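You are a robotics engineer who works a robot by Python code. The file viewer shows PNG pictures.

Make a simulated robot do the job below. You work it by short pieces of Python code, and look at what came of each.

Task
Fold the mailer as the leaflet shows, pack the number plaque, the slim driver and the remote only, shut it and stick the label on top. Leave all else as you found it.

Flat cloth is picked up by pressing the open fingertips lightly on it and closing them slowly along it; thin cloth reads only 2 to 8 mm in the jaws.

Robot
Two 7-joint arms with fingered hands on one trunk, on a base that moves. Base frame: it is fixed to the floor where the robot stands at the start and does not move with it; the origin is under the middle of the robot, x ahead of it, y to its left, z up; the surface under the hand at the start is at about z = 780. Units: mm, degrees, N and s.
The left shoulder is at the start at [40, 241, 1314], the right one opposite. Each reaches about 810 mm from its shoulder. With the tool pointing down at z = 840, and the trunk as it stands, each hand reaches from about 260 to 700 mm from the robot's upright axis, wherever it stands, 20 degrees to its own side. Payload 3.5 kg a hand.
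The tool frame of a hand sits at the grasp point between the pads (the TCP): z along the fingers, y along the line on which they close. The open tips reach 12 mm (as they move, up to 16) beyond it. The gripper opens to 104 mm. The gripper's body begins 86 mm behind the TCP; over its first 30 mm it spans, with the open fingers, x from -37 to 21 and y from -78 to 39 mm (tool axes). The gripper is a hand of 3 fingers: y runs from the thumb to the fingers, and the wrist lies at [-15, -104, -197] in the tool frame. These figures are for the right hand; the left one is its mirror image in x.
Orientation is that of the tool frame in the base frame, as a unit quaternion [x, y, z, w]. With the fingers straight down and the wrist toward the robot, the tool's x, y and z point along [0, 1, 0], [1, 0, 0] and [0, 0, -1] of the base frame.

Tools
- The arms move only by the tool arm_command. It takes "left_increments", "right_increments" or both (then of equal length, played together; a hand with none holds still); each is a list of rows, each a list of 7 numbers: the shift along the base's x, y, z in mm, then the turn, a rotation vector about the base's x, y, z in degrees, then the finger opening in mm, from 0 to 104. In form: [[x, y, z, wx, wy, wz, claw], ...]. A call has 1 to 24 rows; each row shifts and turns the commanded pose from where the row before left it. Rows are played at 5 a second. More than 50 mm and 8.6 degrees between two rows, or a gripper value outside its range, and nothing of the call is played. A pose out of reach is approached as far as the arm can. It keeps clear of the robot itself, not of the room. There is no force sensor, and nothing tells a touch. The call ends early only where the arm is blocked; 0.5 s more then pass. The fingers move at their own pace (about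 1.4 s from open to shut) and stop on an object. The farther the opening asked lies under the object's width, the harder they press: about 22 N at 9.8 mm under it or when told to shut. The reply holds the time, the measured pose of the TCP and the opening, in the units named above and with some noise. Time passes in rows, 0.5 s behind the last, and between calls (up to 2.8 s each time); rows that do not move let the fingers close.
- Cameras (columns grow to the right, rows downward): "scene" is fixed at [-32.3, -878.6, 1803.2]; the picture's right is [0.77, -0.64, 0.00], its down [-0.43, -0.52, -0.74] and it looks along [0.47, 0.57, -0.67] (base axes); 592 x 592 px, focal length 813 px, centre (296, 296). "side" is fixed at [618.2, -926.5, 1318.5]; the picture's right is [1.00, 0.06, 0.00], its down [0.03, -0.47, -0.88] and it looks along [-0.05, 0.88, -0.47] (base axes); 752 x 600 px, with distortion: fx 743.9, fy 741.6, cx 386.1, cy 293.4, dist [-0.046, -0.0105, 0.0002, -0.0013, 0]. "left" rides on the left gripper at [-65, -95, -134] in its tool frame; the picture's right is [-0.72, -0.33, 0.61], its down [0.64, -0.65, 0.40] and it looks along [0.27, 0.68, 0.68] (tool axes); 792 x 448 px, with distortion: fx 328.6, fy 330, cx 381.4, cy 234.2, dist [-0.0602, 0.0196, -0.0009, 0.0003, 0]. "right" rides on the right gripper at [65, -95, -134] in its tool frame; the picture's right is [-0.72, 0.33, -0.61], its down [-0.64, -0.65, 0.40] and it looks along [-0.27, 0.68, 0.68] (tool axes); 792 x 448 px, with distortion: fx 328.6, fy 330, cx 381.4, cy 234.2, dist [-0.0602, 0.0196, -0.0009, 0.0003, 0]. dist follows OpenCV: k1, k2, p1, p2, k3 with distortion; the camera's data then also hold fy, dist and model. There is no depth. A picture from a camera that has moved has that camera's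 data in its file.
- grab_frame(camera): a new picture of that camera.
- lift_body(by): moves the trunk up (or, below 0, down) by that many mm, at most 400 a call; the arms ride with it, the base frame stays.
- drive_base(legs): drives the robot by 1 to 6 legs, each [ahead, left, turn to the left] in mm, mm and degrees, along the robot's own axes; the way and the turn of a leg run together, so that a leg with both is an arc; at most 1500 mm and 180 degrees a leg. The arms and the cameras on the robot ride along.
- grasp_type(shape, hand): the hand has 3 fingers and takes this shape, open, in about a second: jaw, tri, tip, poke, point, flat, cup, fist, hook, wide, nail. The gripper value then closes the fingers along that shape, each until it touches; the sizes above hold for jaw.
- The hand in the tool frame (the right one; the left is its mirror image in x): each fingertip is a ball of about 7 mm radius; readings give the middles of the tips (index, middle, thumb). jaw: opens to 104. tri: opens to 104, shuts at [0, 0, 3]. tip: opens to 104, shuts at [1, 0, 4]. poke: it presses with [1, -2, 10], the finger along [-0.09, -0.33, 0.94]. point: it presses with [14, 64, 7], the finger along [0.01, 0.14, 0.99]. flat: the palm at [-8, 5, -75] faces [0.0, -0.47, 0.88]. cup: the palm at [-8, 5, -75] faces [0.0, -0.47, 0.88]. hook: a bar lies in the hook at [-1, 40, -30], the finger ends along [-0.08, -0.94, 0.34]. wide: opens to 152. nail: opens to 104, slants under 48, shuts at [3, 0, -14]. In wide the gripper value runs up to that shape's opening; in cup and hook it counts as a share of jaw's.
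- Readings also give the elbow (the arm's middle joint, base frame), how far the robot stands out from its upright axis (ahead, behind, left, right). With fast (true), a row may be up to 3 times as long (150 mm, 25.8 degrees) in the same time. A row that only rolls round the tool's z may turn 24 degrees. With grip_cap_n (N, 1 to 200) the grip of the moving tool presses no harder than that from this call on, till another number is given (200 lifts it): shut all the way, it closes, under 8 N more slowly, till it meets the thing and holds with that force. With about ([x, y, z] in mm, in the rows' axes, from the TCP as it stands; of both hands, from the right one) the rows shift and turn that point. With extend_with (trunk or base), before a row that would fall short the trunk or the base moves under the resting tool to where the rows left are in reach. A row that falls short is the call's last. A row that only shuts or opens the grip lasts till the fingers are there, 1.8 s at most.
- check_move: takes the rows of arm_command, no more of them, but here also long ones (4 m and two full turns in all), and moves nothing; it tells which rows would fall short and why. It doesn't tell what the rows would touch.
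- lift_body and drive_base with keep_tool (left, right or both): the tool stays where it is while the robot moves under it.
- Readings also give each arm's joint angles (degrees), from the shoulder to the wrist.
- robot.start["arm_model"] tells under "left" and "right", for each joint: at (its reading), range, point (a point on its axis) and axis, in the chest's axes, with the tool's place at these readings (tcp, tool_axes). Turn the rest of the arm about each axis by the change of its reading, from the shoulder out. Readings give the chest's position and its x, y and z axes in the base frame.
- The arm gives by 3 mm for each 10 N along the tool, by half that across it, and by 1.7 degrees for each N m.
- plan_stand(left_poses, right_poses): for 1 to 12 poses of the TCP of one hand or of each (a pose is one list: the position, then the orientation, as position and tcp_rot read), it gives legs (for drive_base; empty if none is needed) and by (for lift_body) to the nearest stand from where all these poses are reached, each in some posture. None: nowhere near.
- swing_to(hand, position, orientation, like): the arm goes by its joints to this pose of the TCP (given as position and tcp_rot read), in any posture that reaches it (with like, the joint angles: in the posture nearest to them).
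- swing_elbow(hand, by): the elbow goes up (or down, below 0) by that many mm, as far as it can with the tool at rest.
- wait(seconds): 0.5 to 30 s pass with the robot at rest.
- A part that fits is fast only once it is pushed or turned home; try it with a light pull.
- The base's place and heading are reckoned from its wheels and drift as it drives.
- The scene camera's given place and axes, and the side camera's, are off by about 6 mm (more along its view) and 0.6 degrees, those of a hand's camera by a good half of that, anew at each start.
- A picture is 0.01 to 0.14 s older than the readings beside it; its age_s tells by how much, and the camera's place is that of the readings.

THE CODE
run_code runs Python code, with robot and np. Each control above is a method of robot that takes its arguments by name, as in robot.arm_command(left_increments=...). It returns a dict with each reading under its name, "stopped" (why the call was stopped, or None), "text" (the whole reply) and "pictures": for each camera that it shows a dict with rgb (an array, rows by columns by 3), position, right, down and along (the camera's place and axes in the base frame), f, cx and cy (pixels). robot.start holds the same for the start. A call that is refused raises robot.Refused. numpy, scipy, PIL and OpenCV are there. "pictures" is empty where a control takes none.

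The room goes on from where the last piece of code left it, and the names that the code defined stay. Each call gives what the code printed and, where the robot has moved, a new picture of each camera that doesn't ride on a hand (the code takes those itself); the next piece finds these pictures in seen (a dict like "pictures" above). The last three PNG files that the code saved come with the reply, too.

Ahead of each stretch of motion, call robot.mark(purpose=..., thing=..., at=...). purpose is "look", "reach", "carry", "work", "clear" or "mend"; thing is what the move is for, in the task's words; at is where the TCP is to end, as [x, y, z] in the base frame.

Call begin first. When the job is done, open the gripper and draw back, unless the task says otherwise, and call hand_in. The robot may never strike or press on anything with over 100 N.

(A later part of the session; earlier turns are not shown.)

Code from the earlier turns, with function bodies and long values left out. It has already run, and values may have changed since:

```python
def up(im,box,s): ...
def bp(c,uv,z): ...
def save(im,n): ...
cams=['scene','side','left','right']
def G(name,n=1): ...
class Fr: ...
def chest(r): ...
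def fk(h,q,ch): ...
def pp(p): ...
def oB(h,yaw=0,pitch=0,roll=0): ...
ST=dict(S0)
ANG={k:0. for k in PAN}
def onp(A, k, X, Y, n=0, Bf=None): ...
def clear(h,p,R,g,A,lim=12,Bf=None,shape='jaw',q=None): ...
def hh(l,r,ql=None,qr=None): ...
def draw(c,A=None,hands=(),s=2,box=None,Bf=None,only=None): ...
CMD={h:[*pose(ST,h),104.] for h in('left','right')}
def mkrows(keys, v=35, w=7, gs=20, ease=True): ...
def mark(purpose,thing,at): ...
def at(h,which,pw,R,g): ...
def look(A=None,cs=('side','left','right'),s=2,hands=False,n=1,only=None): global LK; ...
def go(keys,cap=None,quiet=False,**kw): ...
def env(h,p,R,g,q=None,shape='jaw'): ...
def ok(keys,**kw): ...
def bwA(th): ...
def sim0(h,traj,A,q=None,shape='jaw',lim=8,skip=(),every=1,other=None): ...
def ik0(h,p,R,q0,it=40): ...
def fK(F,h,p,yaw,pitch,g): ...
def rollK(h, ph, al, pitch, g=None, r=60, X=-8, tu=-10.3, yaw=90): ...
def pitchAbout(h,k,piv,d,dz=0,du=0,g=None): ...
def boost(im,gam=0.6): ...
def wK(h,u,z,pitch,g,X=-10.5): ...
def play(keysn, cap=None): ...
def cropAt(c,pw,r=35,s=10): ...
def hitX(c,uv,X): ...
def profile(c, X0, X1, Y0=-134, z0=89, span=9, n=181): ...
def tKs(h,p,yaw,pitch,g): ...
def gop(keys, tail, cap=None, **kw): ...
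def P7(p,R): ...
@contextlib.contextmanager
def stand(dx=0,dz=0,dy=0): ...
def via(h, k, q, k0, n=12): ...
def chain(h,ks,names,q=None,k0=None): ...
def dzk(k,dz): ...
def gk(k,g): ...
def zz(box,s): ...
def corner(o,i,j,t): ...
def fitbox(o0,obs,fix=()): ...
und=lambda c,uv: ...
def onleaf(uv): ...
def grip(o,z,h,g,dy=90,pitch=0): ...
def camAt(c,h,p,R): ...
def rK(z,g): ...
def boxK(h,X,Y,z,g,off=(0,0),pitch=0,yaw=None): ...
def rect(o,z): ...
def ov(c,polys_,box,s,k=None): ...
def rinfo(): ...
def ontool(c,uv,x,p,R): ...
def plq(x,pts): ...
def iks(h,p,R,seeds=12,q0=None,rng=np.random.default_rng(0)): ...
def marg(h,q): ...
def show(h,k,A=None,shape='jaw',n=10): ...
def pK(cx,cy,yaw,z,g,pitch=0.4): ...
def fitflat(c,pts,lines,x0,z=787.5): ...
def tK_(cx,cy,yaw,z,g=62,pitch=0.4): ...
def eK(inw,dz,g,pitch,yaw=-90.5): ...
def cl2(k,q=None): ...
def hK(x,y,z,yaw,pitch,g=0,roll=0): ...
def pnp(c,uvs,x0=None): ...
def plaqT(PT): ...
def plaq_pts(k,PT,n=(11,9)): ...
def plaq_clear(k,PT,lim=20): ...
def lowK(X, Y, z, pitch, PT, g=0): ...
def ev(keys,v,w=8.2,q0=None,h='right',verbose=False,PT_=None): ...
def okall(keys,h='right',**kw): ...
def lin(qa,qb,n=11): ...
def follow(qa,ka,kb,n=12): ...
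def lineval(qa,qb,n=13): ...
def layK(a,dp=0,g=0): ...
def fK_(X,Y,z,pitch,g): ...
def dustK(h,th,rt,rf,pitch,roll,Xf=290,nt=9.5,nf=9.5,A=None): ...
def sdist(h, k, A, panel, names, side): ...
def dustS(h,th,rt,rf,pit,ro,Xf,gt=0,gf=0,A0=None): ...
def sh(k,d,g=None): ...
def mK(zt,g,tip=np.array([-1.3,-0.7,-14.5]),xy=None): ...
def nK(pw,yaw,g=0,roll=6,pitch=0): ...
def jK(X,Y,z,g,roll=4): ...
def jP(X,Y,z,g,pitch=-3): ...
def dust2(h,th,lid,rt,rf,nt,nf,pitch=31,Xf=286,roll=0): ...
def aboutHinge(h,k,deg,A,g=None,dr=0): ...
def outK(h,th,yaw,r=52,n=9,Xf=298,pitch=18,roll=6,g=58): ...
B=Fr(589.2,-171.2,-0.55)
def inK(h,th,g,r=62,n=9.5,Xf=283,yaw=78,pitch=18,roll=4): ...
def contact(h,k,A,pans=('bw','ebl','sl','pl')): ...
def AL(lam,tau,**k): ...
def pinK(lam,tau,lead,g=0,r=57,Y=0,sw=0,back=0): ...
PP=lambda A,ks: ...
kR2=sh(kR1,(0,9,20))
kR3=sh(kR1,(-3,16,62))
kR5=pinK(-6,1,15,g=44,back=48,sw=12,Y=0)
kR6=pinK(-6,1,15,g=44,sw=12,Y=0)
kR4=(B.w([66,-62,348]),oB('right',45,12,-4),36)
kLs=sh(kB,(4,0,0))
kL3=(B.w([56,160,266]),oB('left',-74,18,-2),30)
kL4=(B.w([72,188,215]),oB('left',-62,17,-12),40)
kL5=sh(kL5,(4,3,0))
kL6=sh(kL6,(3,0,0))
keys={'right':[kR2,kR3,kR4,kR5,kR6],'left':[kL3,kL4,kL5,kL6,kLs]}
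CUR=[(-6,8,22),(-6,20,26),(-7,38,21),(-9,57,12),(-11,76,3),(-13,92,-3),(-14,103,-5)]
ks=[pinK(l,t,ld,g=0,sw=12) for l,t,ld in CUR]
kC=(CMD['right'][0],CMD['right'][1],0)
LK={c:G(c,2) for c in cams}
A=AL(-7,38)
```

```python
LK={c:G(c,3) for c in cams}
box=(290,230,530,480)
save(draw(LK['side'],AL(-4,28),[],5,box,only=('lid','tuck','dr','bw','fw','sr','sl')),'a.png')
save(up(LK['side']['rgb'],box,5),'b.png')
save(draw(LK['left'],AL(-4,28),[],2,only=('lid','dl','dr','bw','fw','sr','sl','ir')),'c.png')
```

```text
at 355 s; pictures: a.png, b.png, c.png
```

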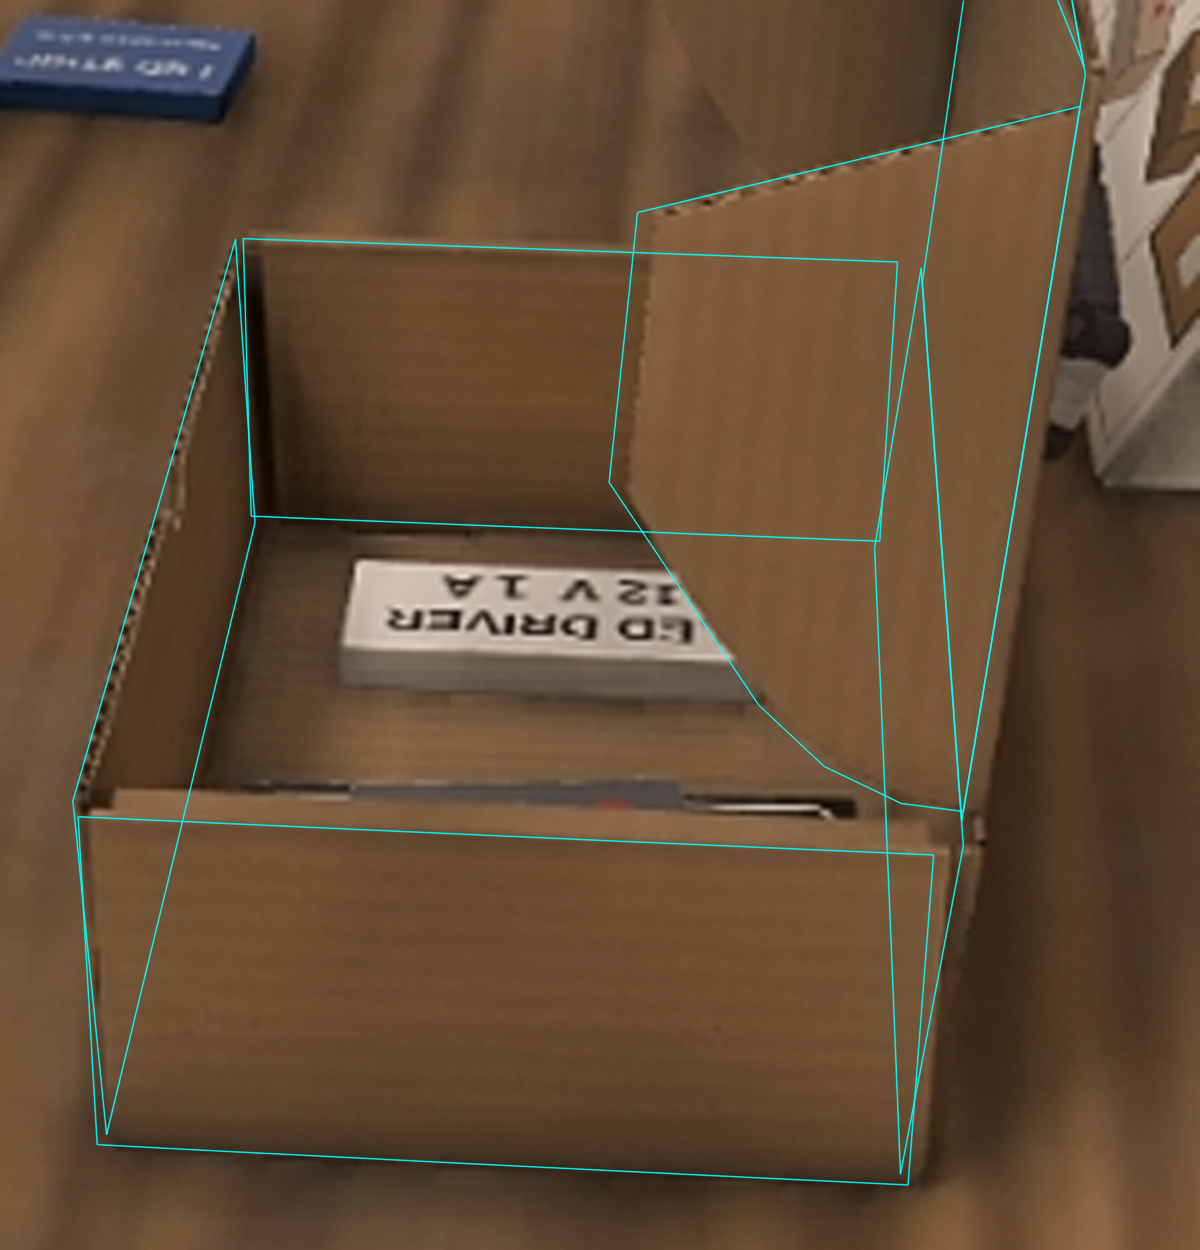

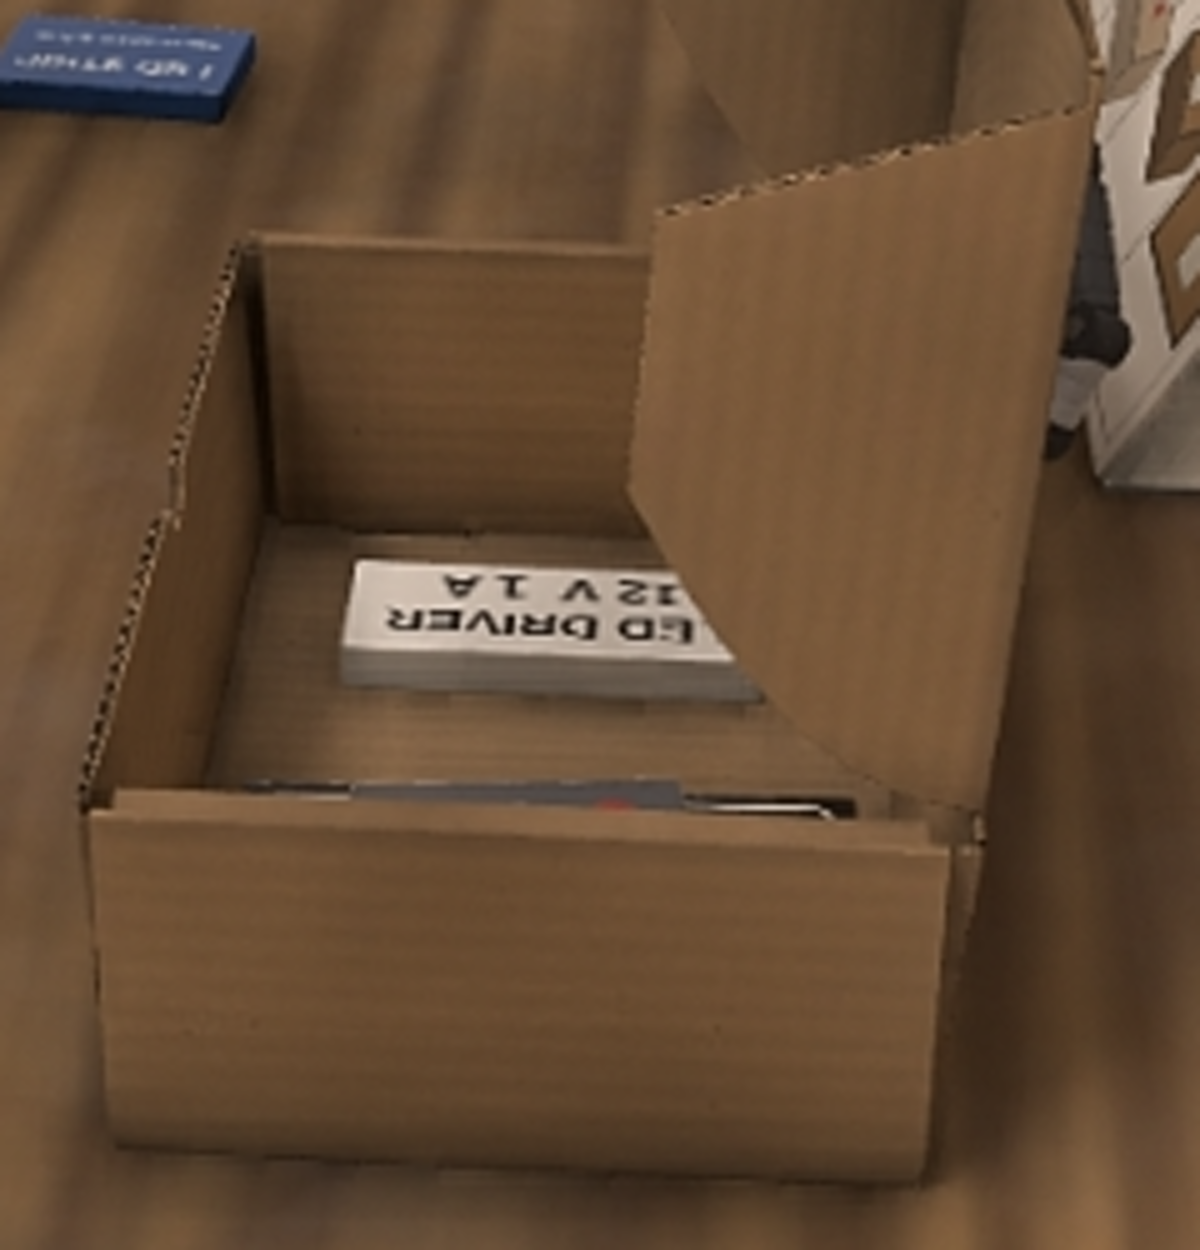

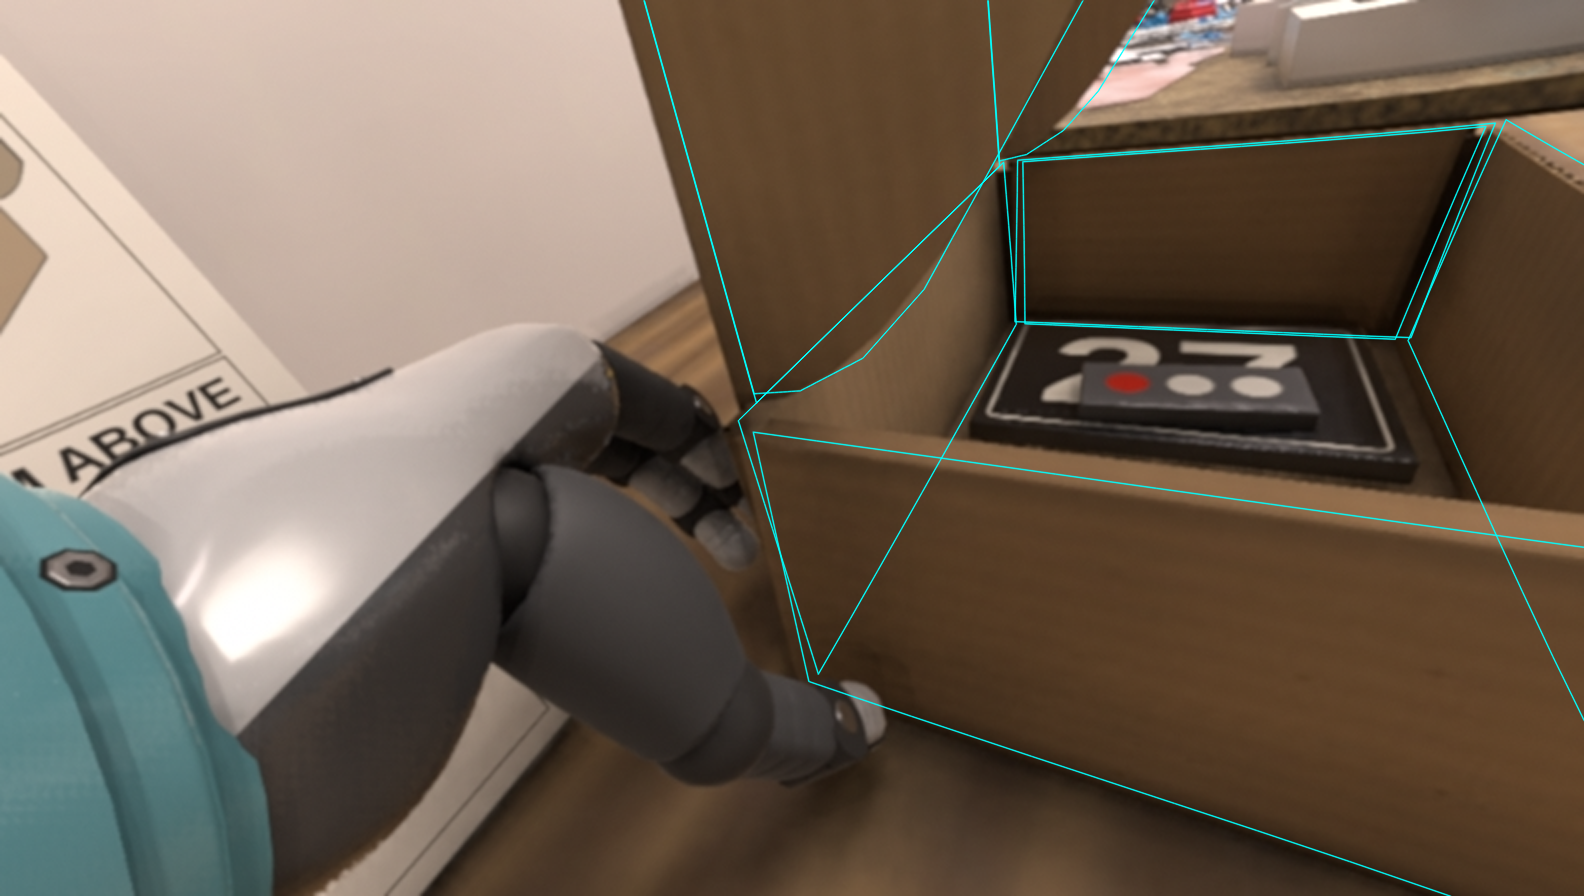

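```python
B=Fr(B.o[0]+3,B.o[1]-0.7,B.yaw)
CUR=[(-7,52,15),(-9,72,5),(-11,89,-2),(-13,102,-5)]
ks=[pinK(l,t,ld,g=0,sw=12,r=56.5) for l,t,ld in CUR]
rows,traj=mkrows({'right':ks},v=12,w=6); print(len(rows['right']))
q=sim0('right',traj['right'],AL(-13,102),lim=25,skip=('tuck',))
mark('work','mailer tuck flap',ks[-1][0])
if ok({'right':ks},v=12,w=6): go({'right':ks},v=12,w=6)
LK={c:G(c,2) for c in cams}
A=AL(-13,102)
save(draw(LK['side'],A,[],3,(230,90,600,480),only=('lid','tuck','dr','bw','fw','sr')),'a.png')
save(draw(LK['right'],A,[],2,only=('lid','tuck','dl')),'b.png')
```

```text
7
1 [76, 0, 306] [96, 24, -97, 114, -10, -82, 103] 0 elb [426, -504, 1141] {} {} 
2 [72, -1, 299] [94, 24, -100, 114, -18, -84, 106] 0 elb [425, -502, 1129] {} {} 
3 [68, -1, 289] [92, 23, -103, 113, -27, -85, 108] 0 elb [424, -499, 1116] {} {} 
4 [67, -1, 279] [89, 22, -106, 110, -35, -87, 111] 0 elb [423, -495, 1103] {} {} 
5 [68, -1, 269] [87, 21, -108, 106, -43, -88, 114] 0 elb [422, -489, 1091] {} {} 
6 [70, -1, 261] [85, 20, -111, 101, -50, -90, 117] 0 elb [421, -481, 1080] {} {} 
7 [73, -1, 256] [84, 18, -112, 97, -53, -91, 119] 0 elb [421, -476, 1073] {} {} 
t 356.7 7 rows
left: box [80.7, 135.3, 39.4] err [-2.4, -0.6, 0.8] rot [0.0, -0.3, 0.1] g 48.9 q [63, 18, -37, 38, 99, -68, -46] tips [[98.3, 108.7, 46.9], [110.3, 118.1, 37.0], [57.1, 155.3, 30.4]]
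right: box [69.1, 1.0, 260.9] err [-3.4, 1.7, 4.7] rot [0.5, -0.7, 0.1] g 1.2 q [84, 18, -112, 98, -54, -91, 119] tips [[72.6, 7.6, 265.4], [75.4, -8.4, 266.5], [70.0, 3.1, 254.1]]
at 357 s; pictures: scene, side, a.png, b.png
```

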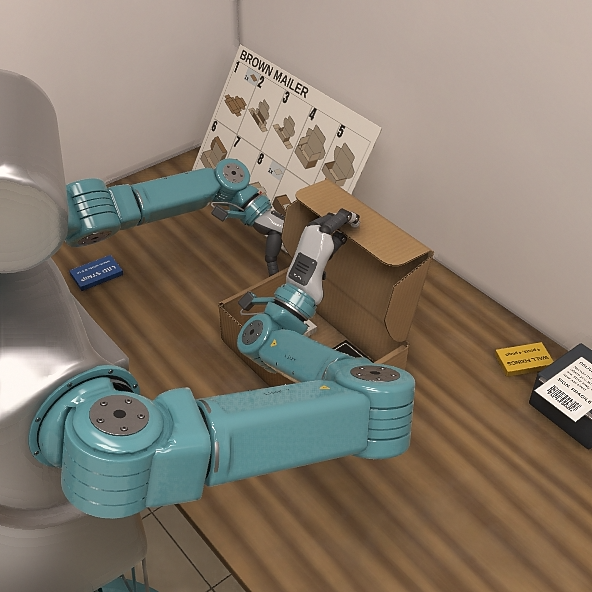

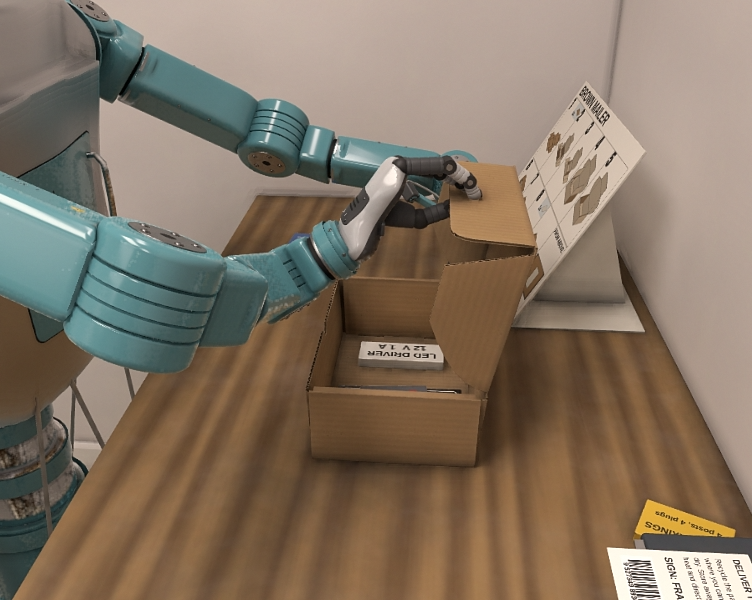

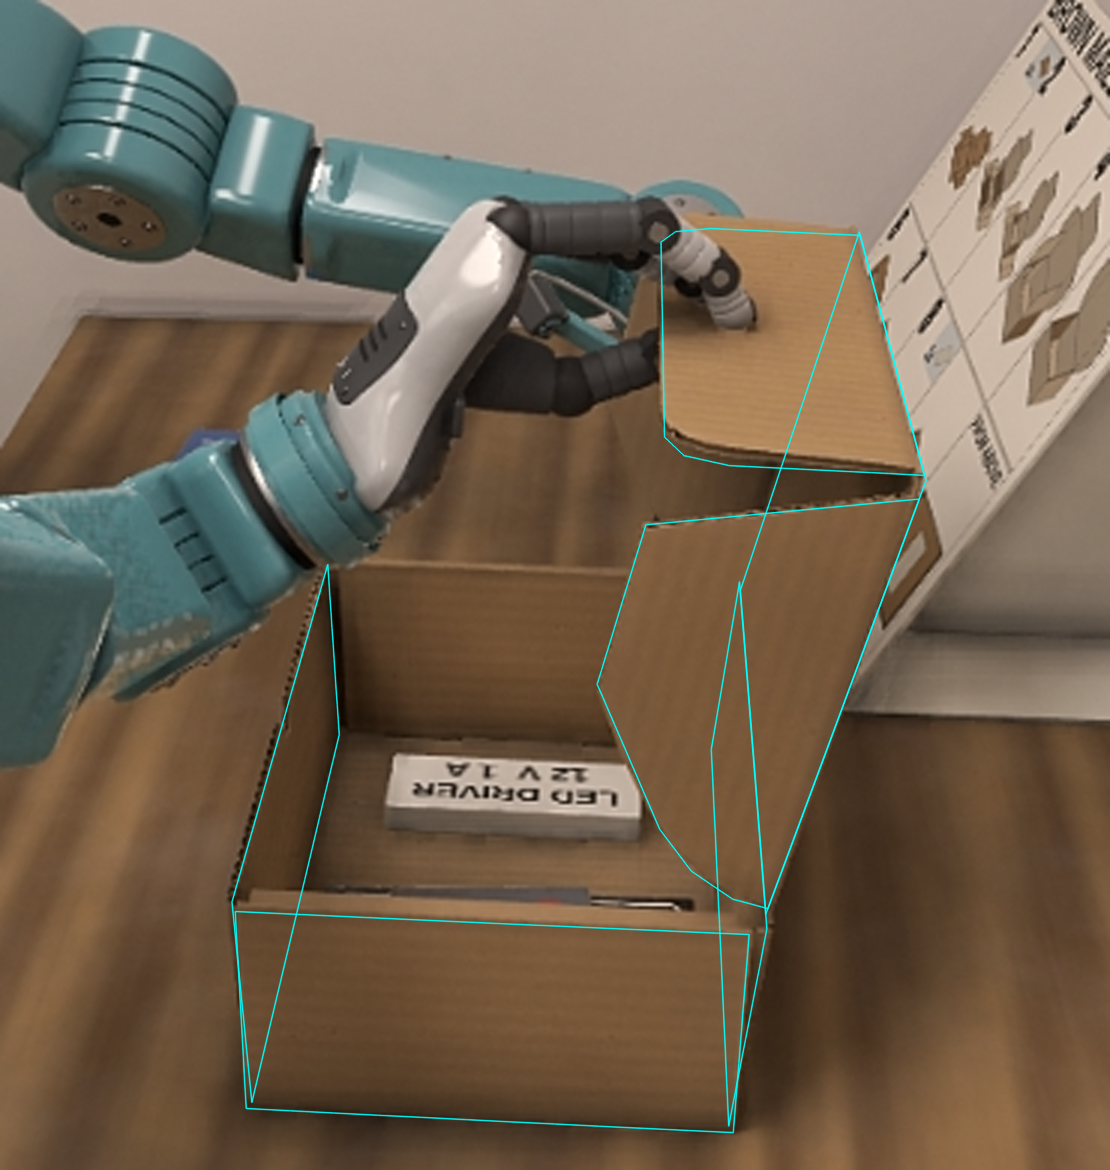

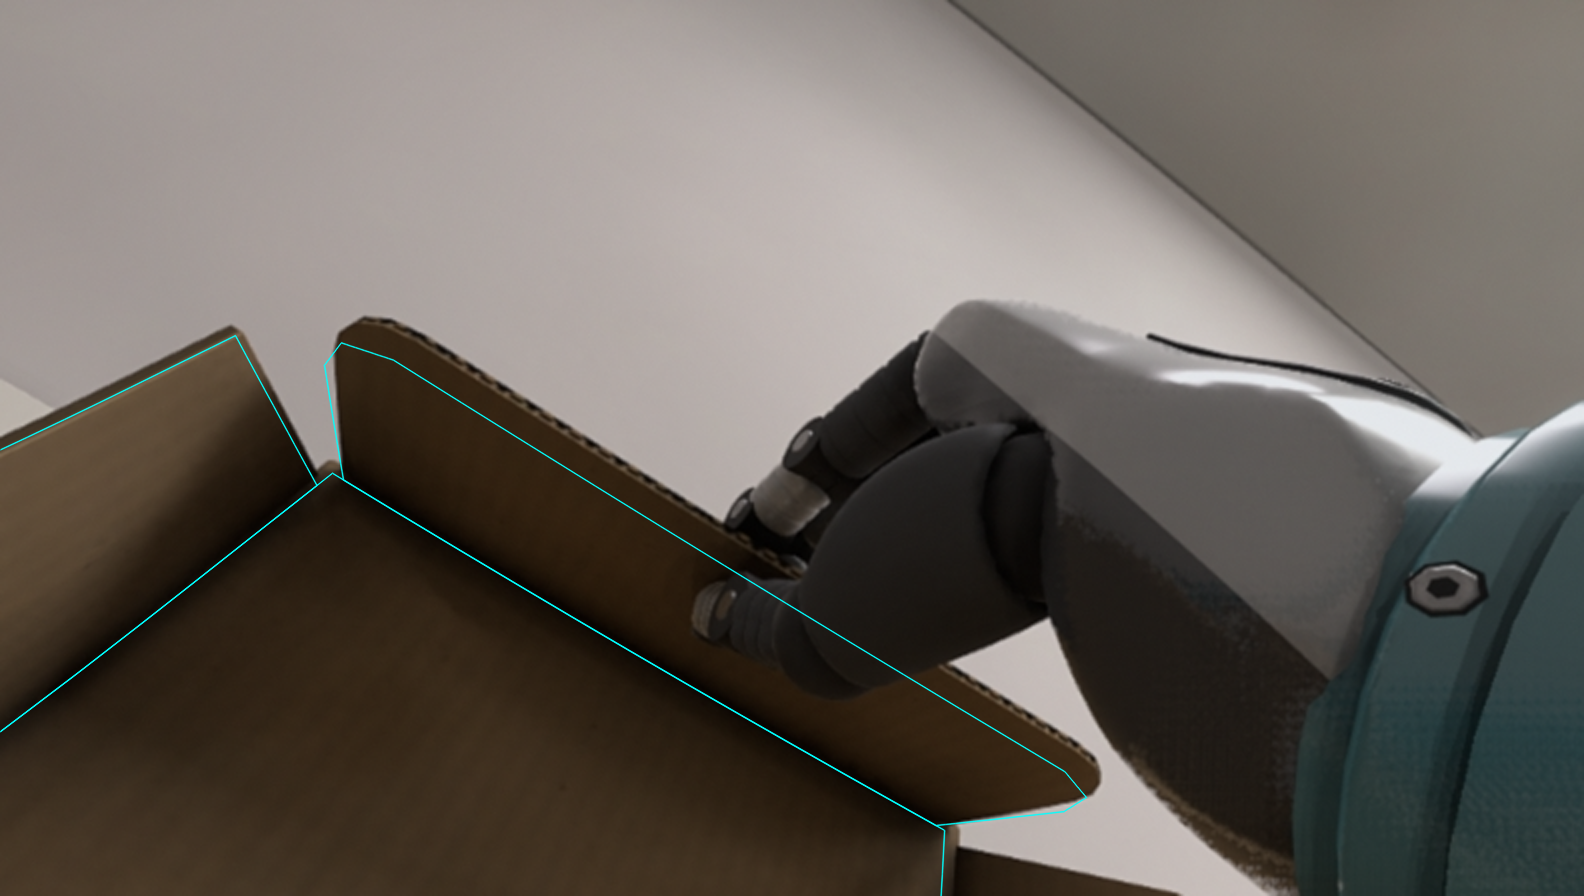

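```python
def thK(lam,tau,r,pitch,n=9.8,Y=25,g=54,roll=0):
    return at('right','thumb',onp(AL(lam,tau),'tuck',344.5+r,Y,-n),oB('right',0,pitch,roll),g)
R1=pinK(-12,86,-2,g=14,sw=12,r=57); R2=pinK(-11,70,2,g=46,sw=11,r=62); R3=pinK(-10,67,-8,g=54,sw=8,r=57,back=42,Y=6)
R4=thK(-10,62,104,26,n=16,Y=16,roll=4); R5=thK(-10,60,66,8,n=22,Y=25,roll=3)
ks=[R1,R2,R3,R4,R5]
rows,traj=mkrows({'right':ks},v=[14,14,24,28,24],w=8); print(len(rows['right']))
for tau in (60,74):
    q=sim0('right',traj['right'],AL(-10,tau),lim=12); print()
CL=[(-10,68,60,6,9.8),(5,72,58,8,9.8),(20,76,56,12,9.8),(33,83,54,17,9.8),(44,92,52,22,9.8),(53,99,51,24,9.8),(59,101,50,26,9.8),(63,101,50,29,9.8),(68,100,50,32,9.8)]
for l,t,r,p,n in CL:
    k=thK(l,t,r,p,n,roll=3); q,e=ik0('right',k[0],k[1],q)
    tip=B.l(onp(AL(l,t),'tuck',425,0,0))
    print(l,t,'tip',pp(tip[[0,2]]),pp(B.l(k[0])),np.round(q).astype(int).tolist(),round(e),np.round(fk('right',q,chest(ST))[2][3]).astype(int).tolist(),env('right',*k,q=q),clear('right',*k,AL(l,t),lim=15,q=q),hh(tuple(CMD['left']),k,np.array(ST['left_joint angles'],float),q))
```

```text
11
1 [72, -1, 262] [86, 20, -110, 102, -47, -89, 116] 0 elb [423, -484, 1082] {} {'tuck:index': 9.4, 'tuck:middle': -1.1} 
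2 [71, -1, 273] [89, 22, -106, 108, -37, -87, 112] 0 elb [424, -493, 1096] {} {'tuck:index': -4.2, 'tuck:middle': -9.6} 
3 [71, -1, 283] [91, 23, -102, 112, -27, -85, 108] 0 elb [425, -498, 1111] {} {'tuck:index': 1.1, 'tuck:middle': 3.9} 
4 [65, 0, 295] [94, 23, -98, 115, -15, -86, 103] 0 elb [427, -498, 1126] {} {} 
5 [40, 4, 309] [96, 22, -93, 120, -3, -93, 97] 0 elb [431, -489, 1142] {} {} 
6 [42, 8, 324] [99, 20, -87, 117, 10, -94, 93] 0 elb [434, -479, 1159] {} {} 
7 [58, 11, 340] [102, 17, -82, 109, 22, -92, 88] 0 elb [437, -467, 1177] {} {} 
8 [77, 14, 350] [104, 14, -78, 99, 32, -90, 82] 0 elb [438, -451, 1191] {} {} 
9 [93, 17, 348] [106, 11, -76, 88, 40, -88, 75] 0 elb [439, -435, 1198] {} {} 
10 [110, 22, 335] [106, 7, -75, 76, 47, -86, 67] 0 elb [440, -414, 1200] {} {} 
11 [121, 25, 323] [106, 4, -74, 67, 50, -84, 62] 0 elb [440, -398, 1199] {} {} 

1 [72, -1, 262] [86, 20, -110, 102, -47, -89, 116] 0 elb [423, -484, 1082] {} {'tuck:index': -9.0, 'tuck:middle': -8.5} 
2 [71, -1, 273] [89, 22, -106, 108, -37, -87, 112] 0 elb [424, -493, 1096] {} {'tuck:index': -2.4, 'tuck:middle': -1.9} 
3 [71, -1, 283] [91, 23, -102, 112, -27, -85, 108] 0 elb [425, -498, 1111] {} {} 
4 [65, 0, 295] [94, 23, -98, 115, -15, -86, 103] 0 elb [427, -498, 1126] {} {} 
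5 [40, 4, 309] [96, 22, -93, 120, -3, -93, 97] 0 elb [431, -489, 1142] {} {} 
6 [42, 8, 324] [99, 20, -87, 117, 10, -94, 93] 0 elb [434, -479, 1159] {} {} 
7 [58, 11, 340] [102, 17, -82, 109, 22, -92, 88] 0 elb [437, -467, 1177] {} {} 
8 [77, 14, 350] [104, 14, -78, 99, 32, -90, 82] 0 elb [438, -451, 1191] {} {} 
9 [93, 17, 348] [106, 11, -76, 88, 40, -88, 75] 0 elb [439, -435, 1198] {} {} 
10 [110, 22, 335] [106, 7, -75, 76, 47, -86, 67] 0 elb [440, -414, 1200] {} {} 
11 [121, 25, 323] [106, 4, -74, 67, 50, -84, 62] 0 elb [440, -398, 1199] {} {} 

-10 68 tip [55.4, 299.2] [112.2, 24.7, 303.0] [104, 5, -74, 69, 51, -85, 63] 0 [442, -402, 1189] {} {'tuck:thumb': 0.3} (205.3, 'palm', 'thumb')
5 72 tip [0.9, 276.6] [59.0, 24.6, 288.6] [101, 10, -76, 88, 48, -91, 75] 0 [442, -430, 1177] {} {'tuck:thumb': 0.2} (195.7, 'palm', 'index')
20 76 tip [-44.0, 240.5] [12.6, 24.5, 262.6] [99, 13, -79, 104, 42, -97, 85] 0 [441, -444, 1160] {} {'lid:index': 11.8, 'lid:middle': 10.7, 'tuck:thumb': 0.2, 'tuck:index': 11.8, 'tuck:middle': 10.7} (187.8, 'palm', 'index')
33 83 tip [-70.8, 196.5] [-18.9, 24.3, 229.6] [95, 13, -85, 114, 34, -101, 94] 0 [440, -447, 1140] {} {'lid:index': 4.7, 'lid:middle': 4.1, 'tuck:thumb': 0.2, 'tuck:index': 5.1, 'tuck:middle': 4.8} (181.3, 'palm', 'index')
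44 92 tip [-79.8, 153.5] [-36.0, 24.2, 196.3] [92, 13, -91, 119, 24, -104, 101] 0 [438, -443, 1119] {} {'lid:index': 2.4, 'lid:middle': 1.6, 'tuck:thumb': 0.1, 'tuck:index': 8.1, 'tuck:middle': 12.8} (175.4, 'palm', 'index')
53 99 tip [-79.4, 120.4] [-43.6, 24.1, 167.6] [89, 12, -96, 120, 18, -104, 104] 0 [436, -440, 1102] {} {'lid:index': -0.8, 'lid:middle': -1.8, 'tuck:thumb': 0.1, 'tuck:index': 13.7} (169.8, 'palm', 'index')
59 101 tip [-79.1, 101.1] [-47.9, 24.1, 150.7] [88, 11, -100, 120, 13, -105, 107] 0 [434, -437, 1092] {} {'lid:index': -2.4, 'lid:middle': -3.4, 'tuck:thumb': 0.0} (165.9, 'index', 'index')
63 101 tip [-79.5, 89.0] [-51.5, 24.0, 140.1] [86, 10, -103, 119, 8, -106, 109] 0 [433, -432, 1084] {} {'lid:index': -3.1, 'lid:middle': -4.1, 'tuck:thumb': 0.0} (164.7, 'index', 'index')
68 100 tip [-80.2, 74.1] [-55.5, 23.9, 126.6] [85, 9, -107, 119, 3, -108, 111] 0 [430, -427, 1074] {} {'fw:thumb': 7.2, 'lid:index': -4.4, 'lid:middle': -5.6, 'tuck:thumb': 0.0} (162.4, 'index', 'index')
at 357 s; pictures: none, as the robot has not moved
```

```python
R4=thK(-10,62,104,26,n=16,Y=16,roll=7); R5=thK(-10,60,66,8,n=22,Y=25,roll=7)
ks=[R1,R2,R3,R4,R5]
mark('reach','mailer lid',R5[0])
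if ok({'right':ks},v=[10,10,20,28,24],w=7.5,gs=16): go({'right':ks},v=[10,10,20,28,24],w=7.5,gs=16)
LK={c:G(c,2) for c in cams}
A=AL(-10,66)
save(draw(LK['side'],A,[],3,(230,60,600,480),only=('lid','tuck','dr','bw','fw','sr')),'a.png')
save(draw(LK['right'],A,[],2,only=('lid','tuck','dl')),'b.png')
```

```text
t 359.6 12 rows
left: box [81.1, 135.2, 39.2] err [-2.0, -0.7, 0.6] rot [0.0, -0.3, 0.1] g 48.9 q [63, 18, -37, 39, 99, -68, -46] tips [[98.7, 108.6, 46.7], [110.7, 118.0, 36.8], [57.5, 155.2, 30.2]]
right: box [120.0, 22.2, 323.4] err [-1.2, -1.9, 0.1] rot [0.3, -0.0, 0.2] g 52.7 q [104, 7, -72, 71, 51, -82, 64] tips [[153.5, 27.9, 325.2], [154.3, 10.9, 323.0], [85.7, 23.5, 315.1]]
at 360 s; pictures: scene, side, a.png, b.png
```

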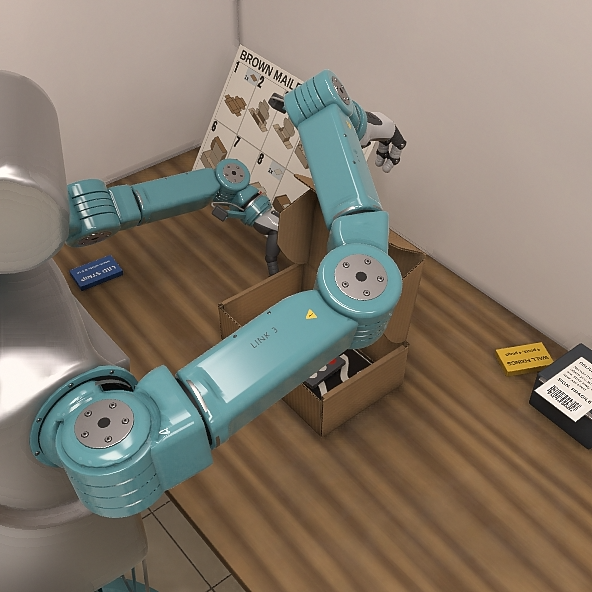

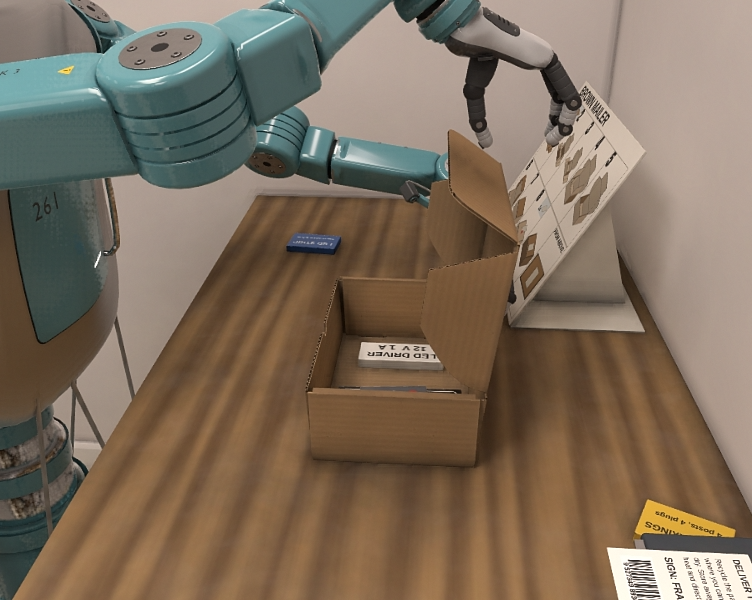

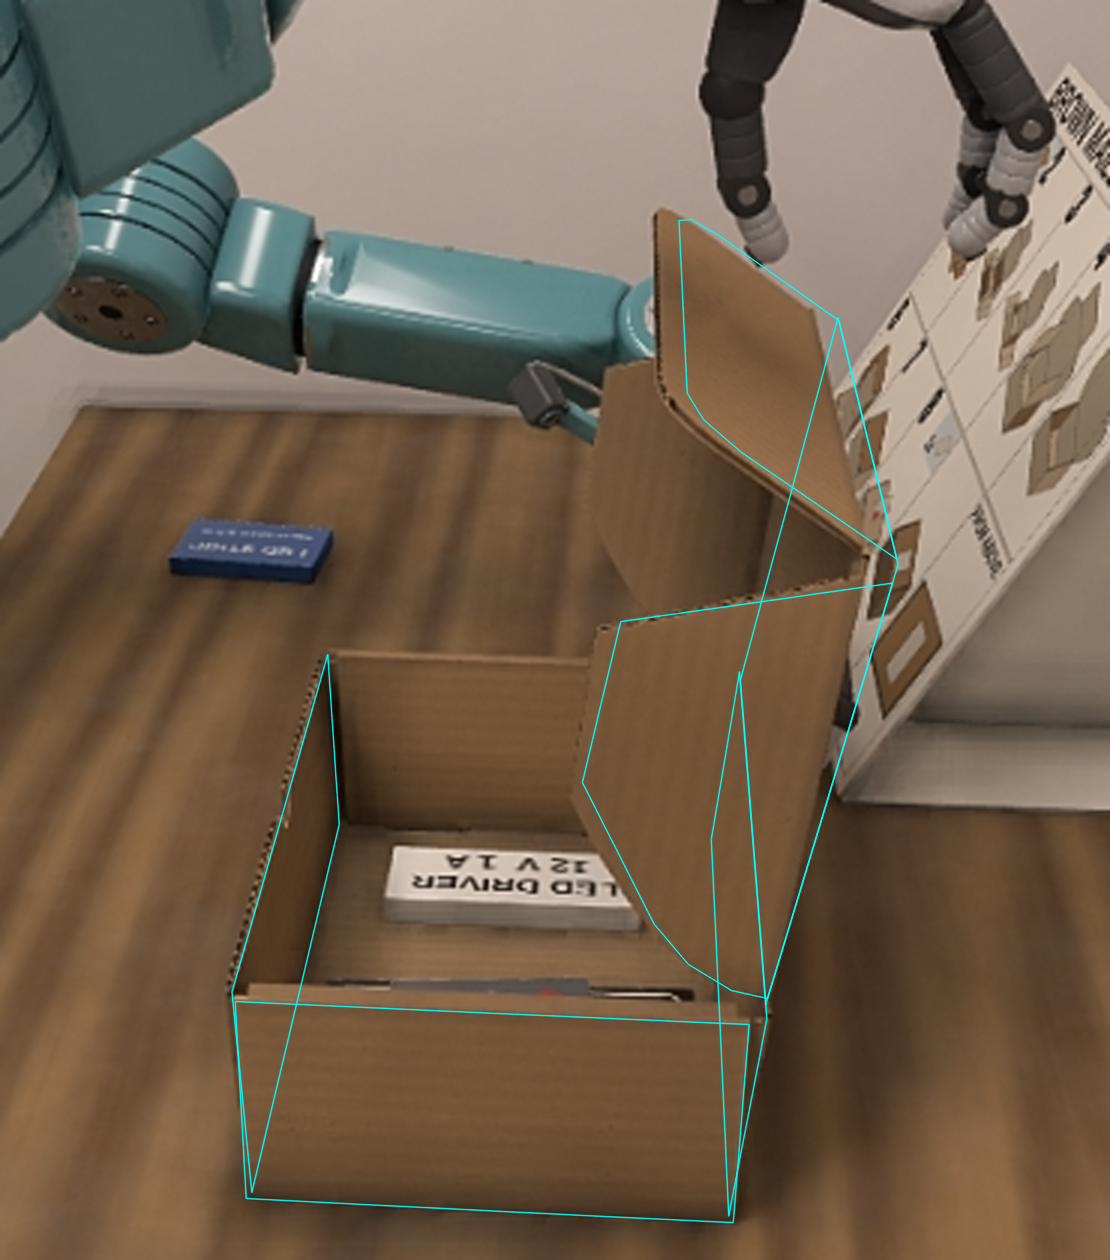

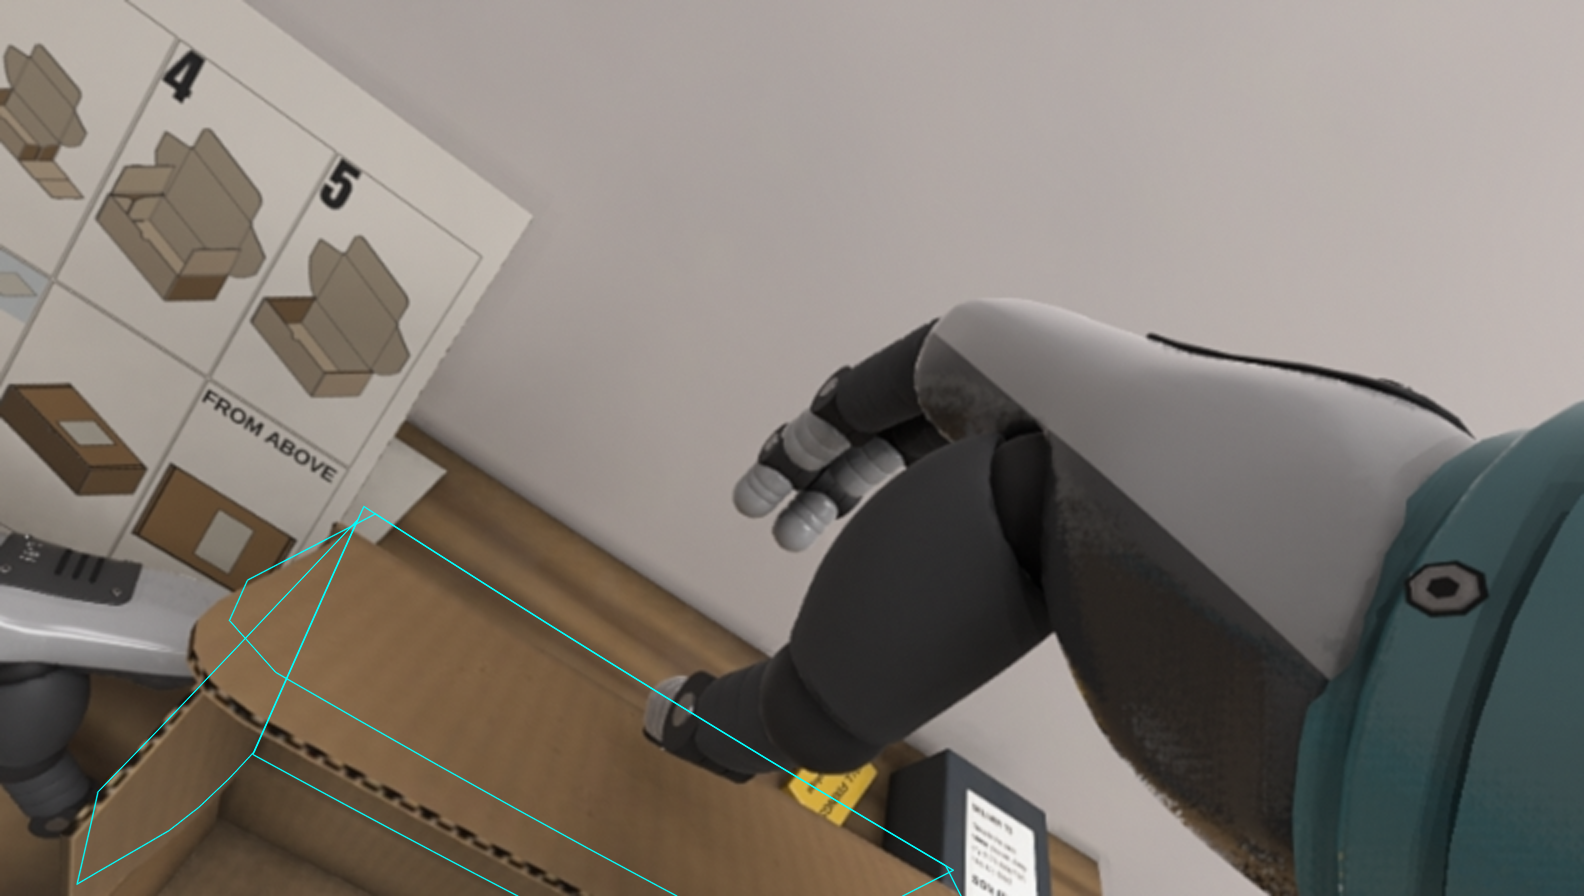

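```python
CL=[(-6,61,60,7),(6,66,59,8),(20,73,57,12),(33,82,55,18)]
ks=[thK(l,t,r,p,roll=7) for l,t,r,p in CL]
vv=[12,22,24,22]
mark('work','mailer lid',ks[-1][0])
if ok({'right':ks},v=vv,w=6): go({'right':ks},v=vv,w=6)
LK={c:G(c,2) for c in cams}
A=AL(33,82)
save(draw(LK['side'],A,[],4,(270,120,540,480),only=('lid','tuck','dr','bw','fw','sr')),'a.png')
save(draw(LK['left'],A,[],2,only=('lid','tuck','dl','dr','fw')),'b.png')
save(draw(LK['scene'],A,[],4,(200,150,460,450),only=('lid','tuck','dl','dr','fw','sr')),'c.png')
```

```text
t 362.0 10 rows
left: box [80.9, 135.2, 39.3] err [-2.2, -0.7, 0.7] rot [0.0, -0.3, 0.1] g 48.9 q [63, 18, -37, 38, 99, -68, -46] tips [[98.5, 108.6, 46.8], [110.5, 118.0, 36.9], [57.3, 155.2, 30.3]]
right: box [-21.1, 22.9, 230.8] err [-0.8, -0.5, 0.3] rot [0.1, 0.1, 0.2] g 54.3 q [94, 16, -84, 117, 32, -99, 98] tips [[11.8, 27.9, 238.3], [12.5, 10.8, 236.3], [-54.4, 24.7, 216.5]]
at 362 s; pictures: scene, side, a.png, b.png, c.png
```

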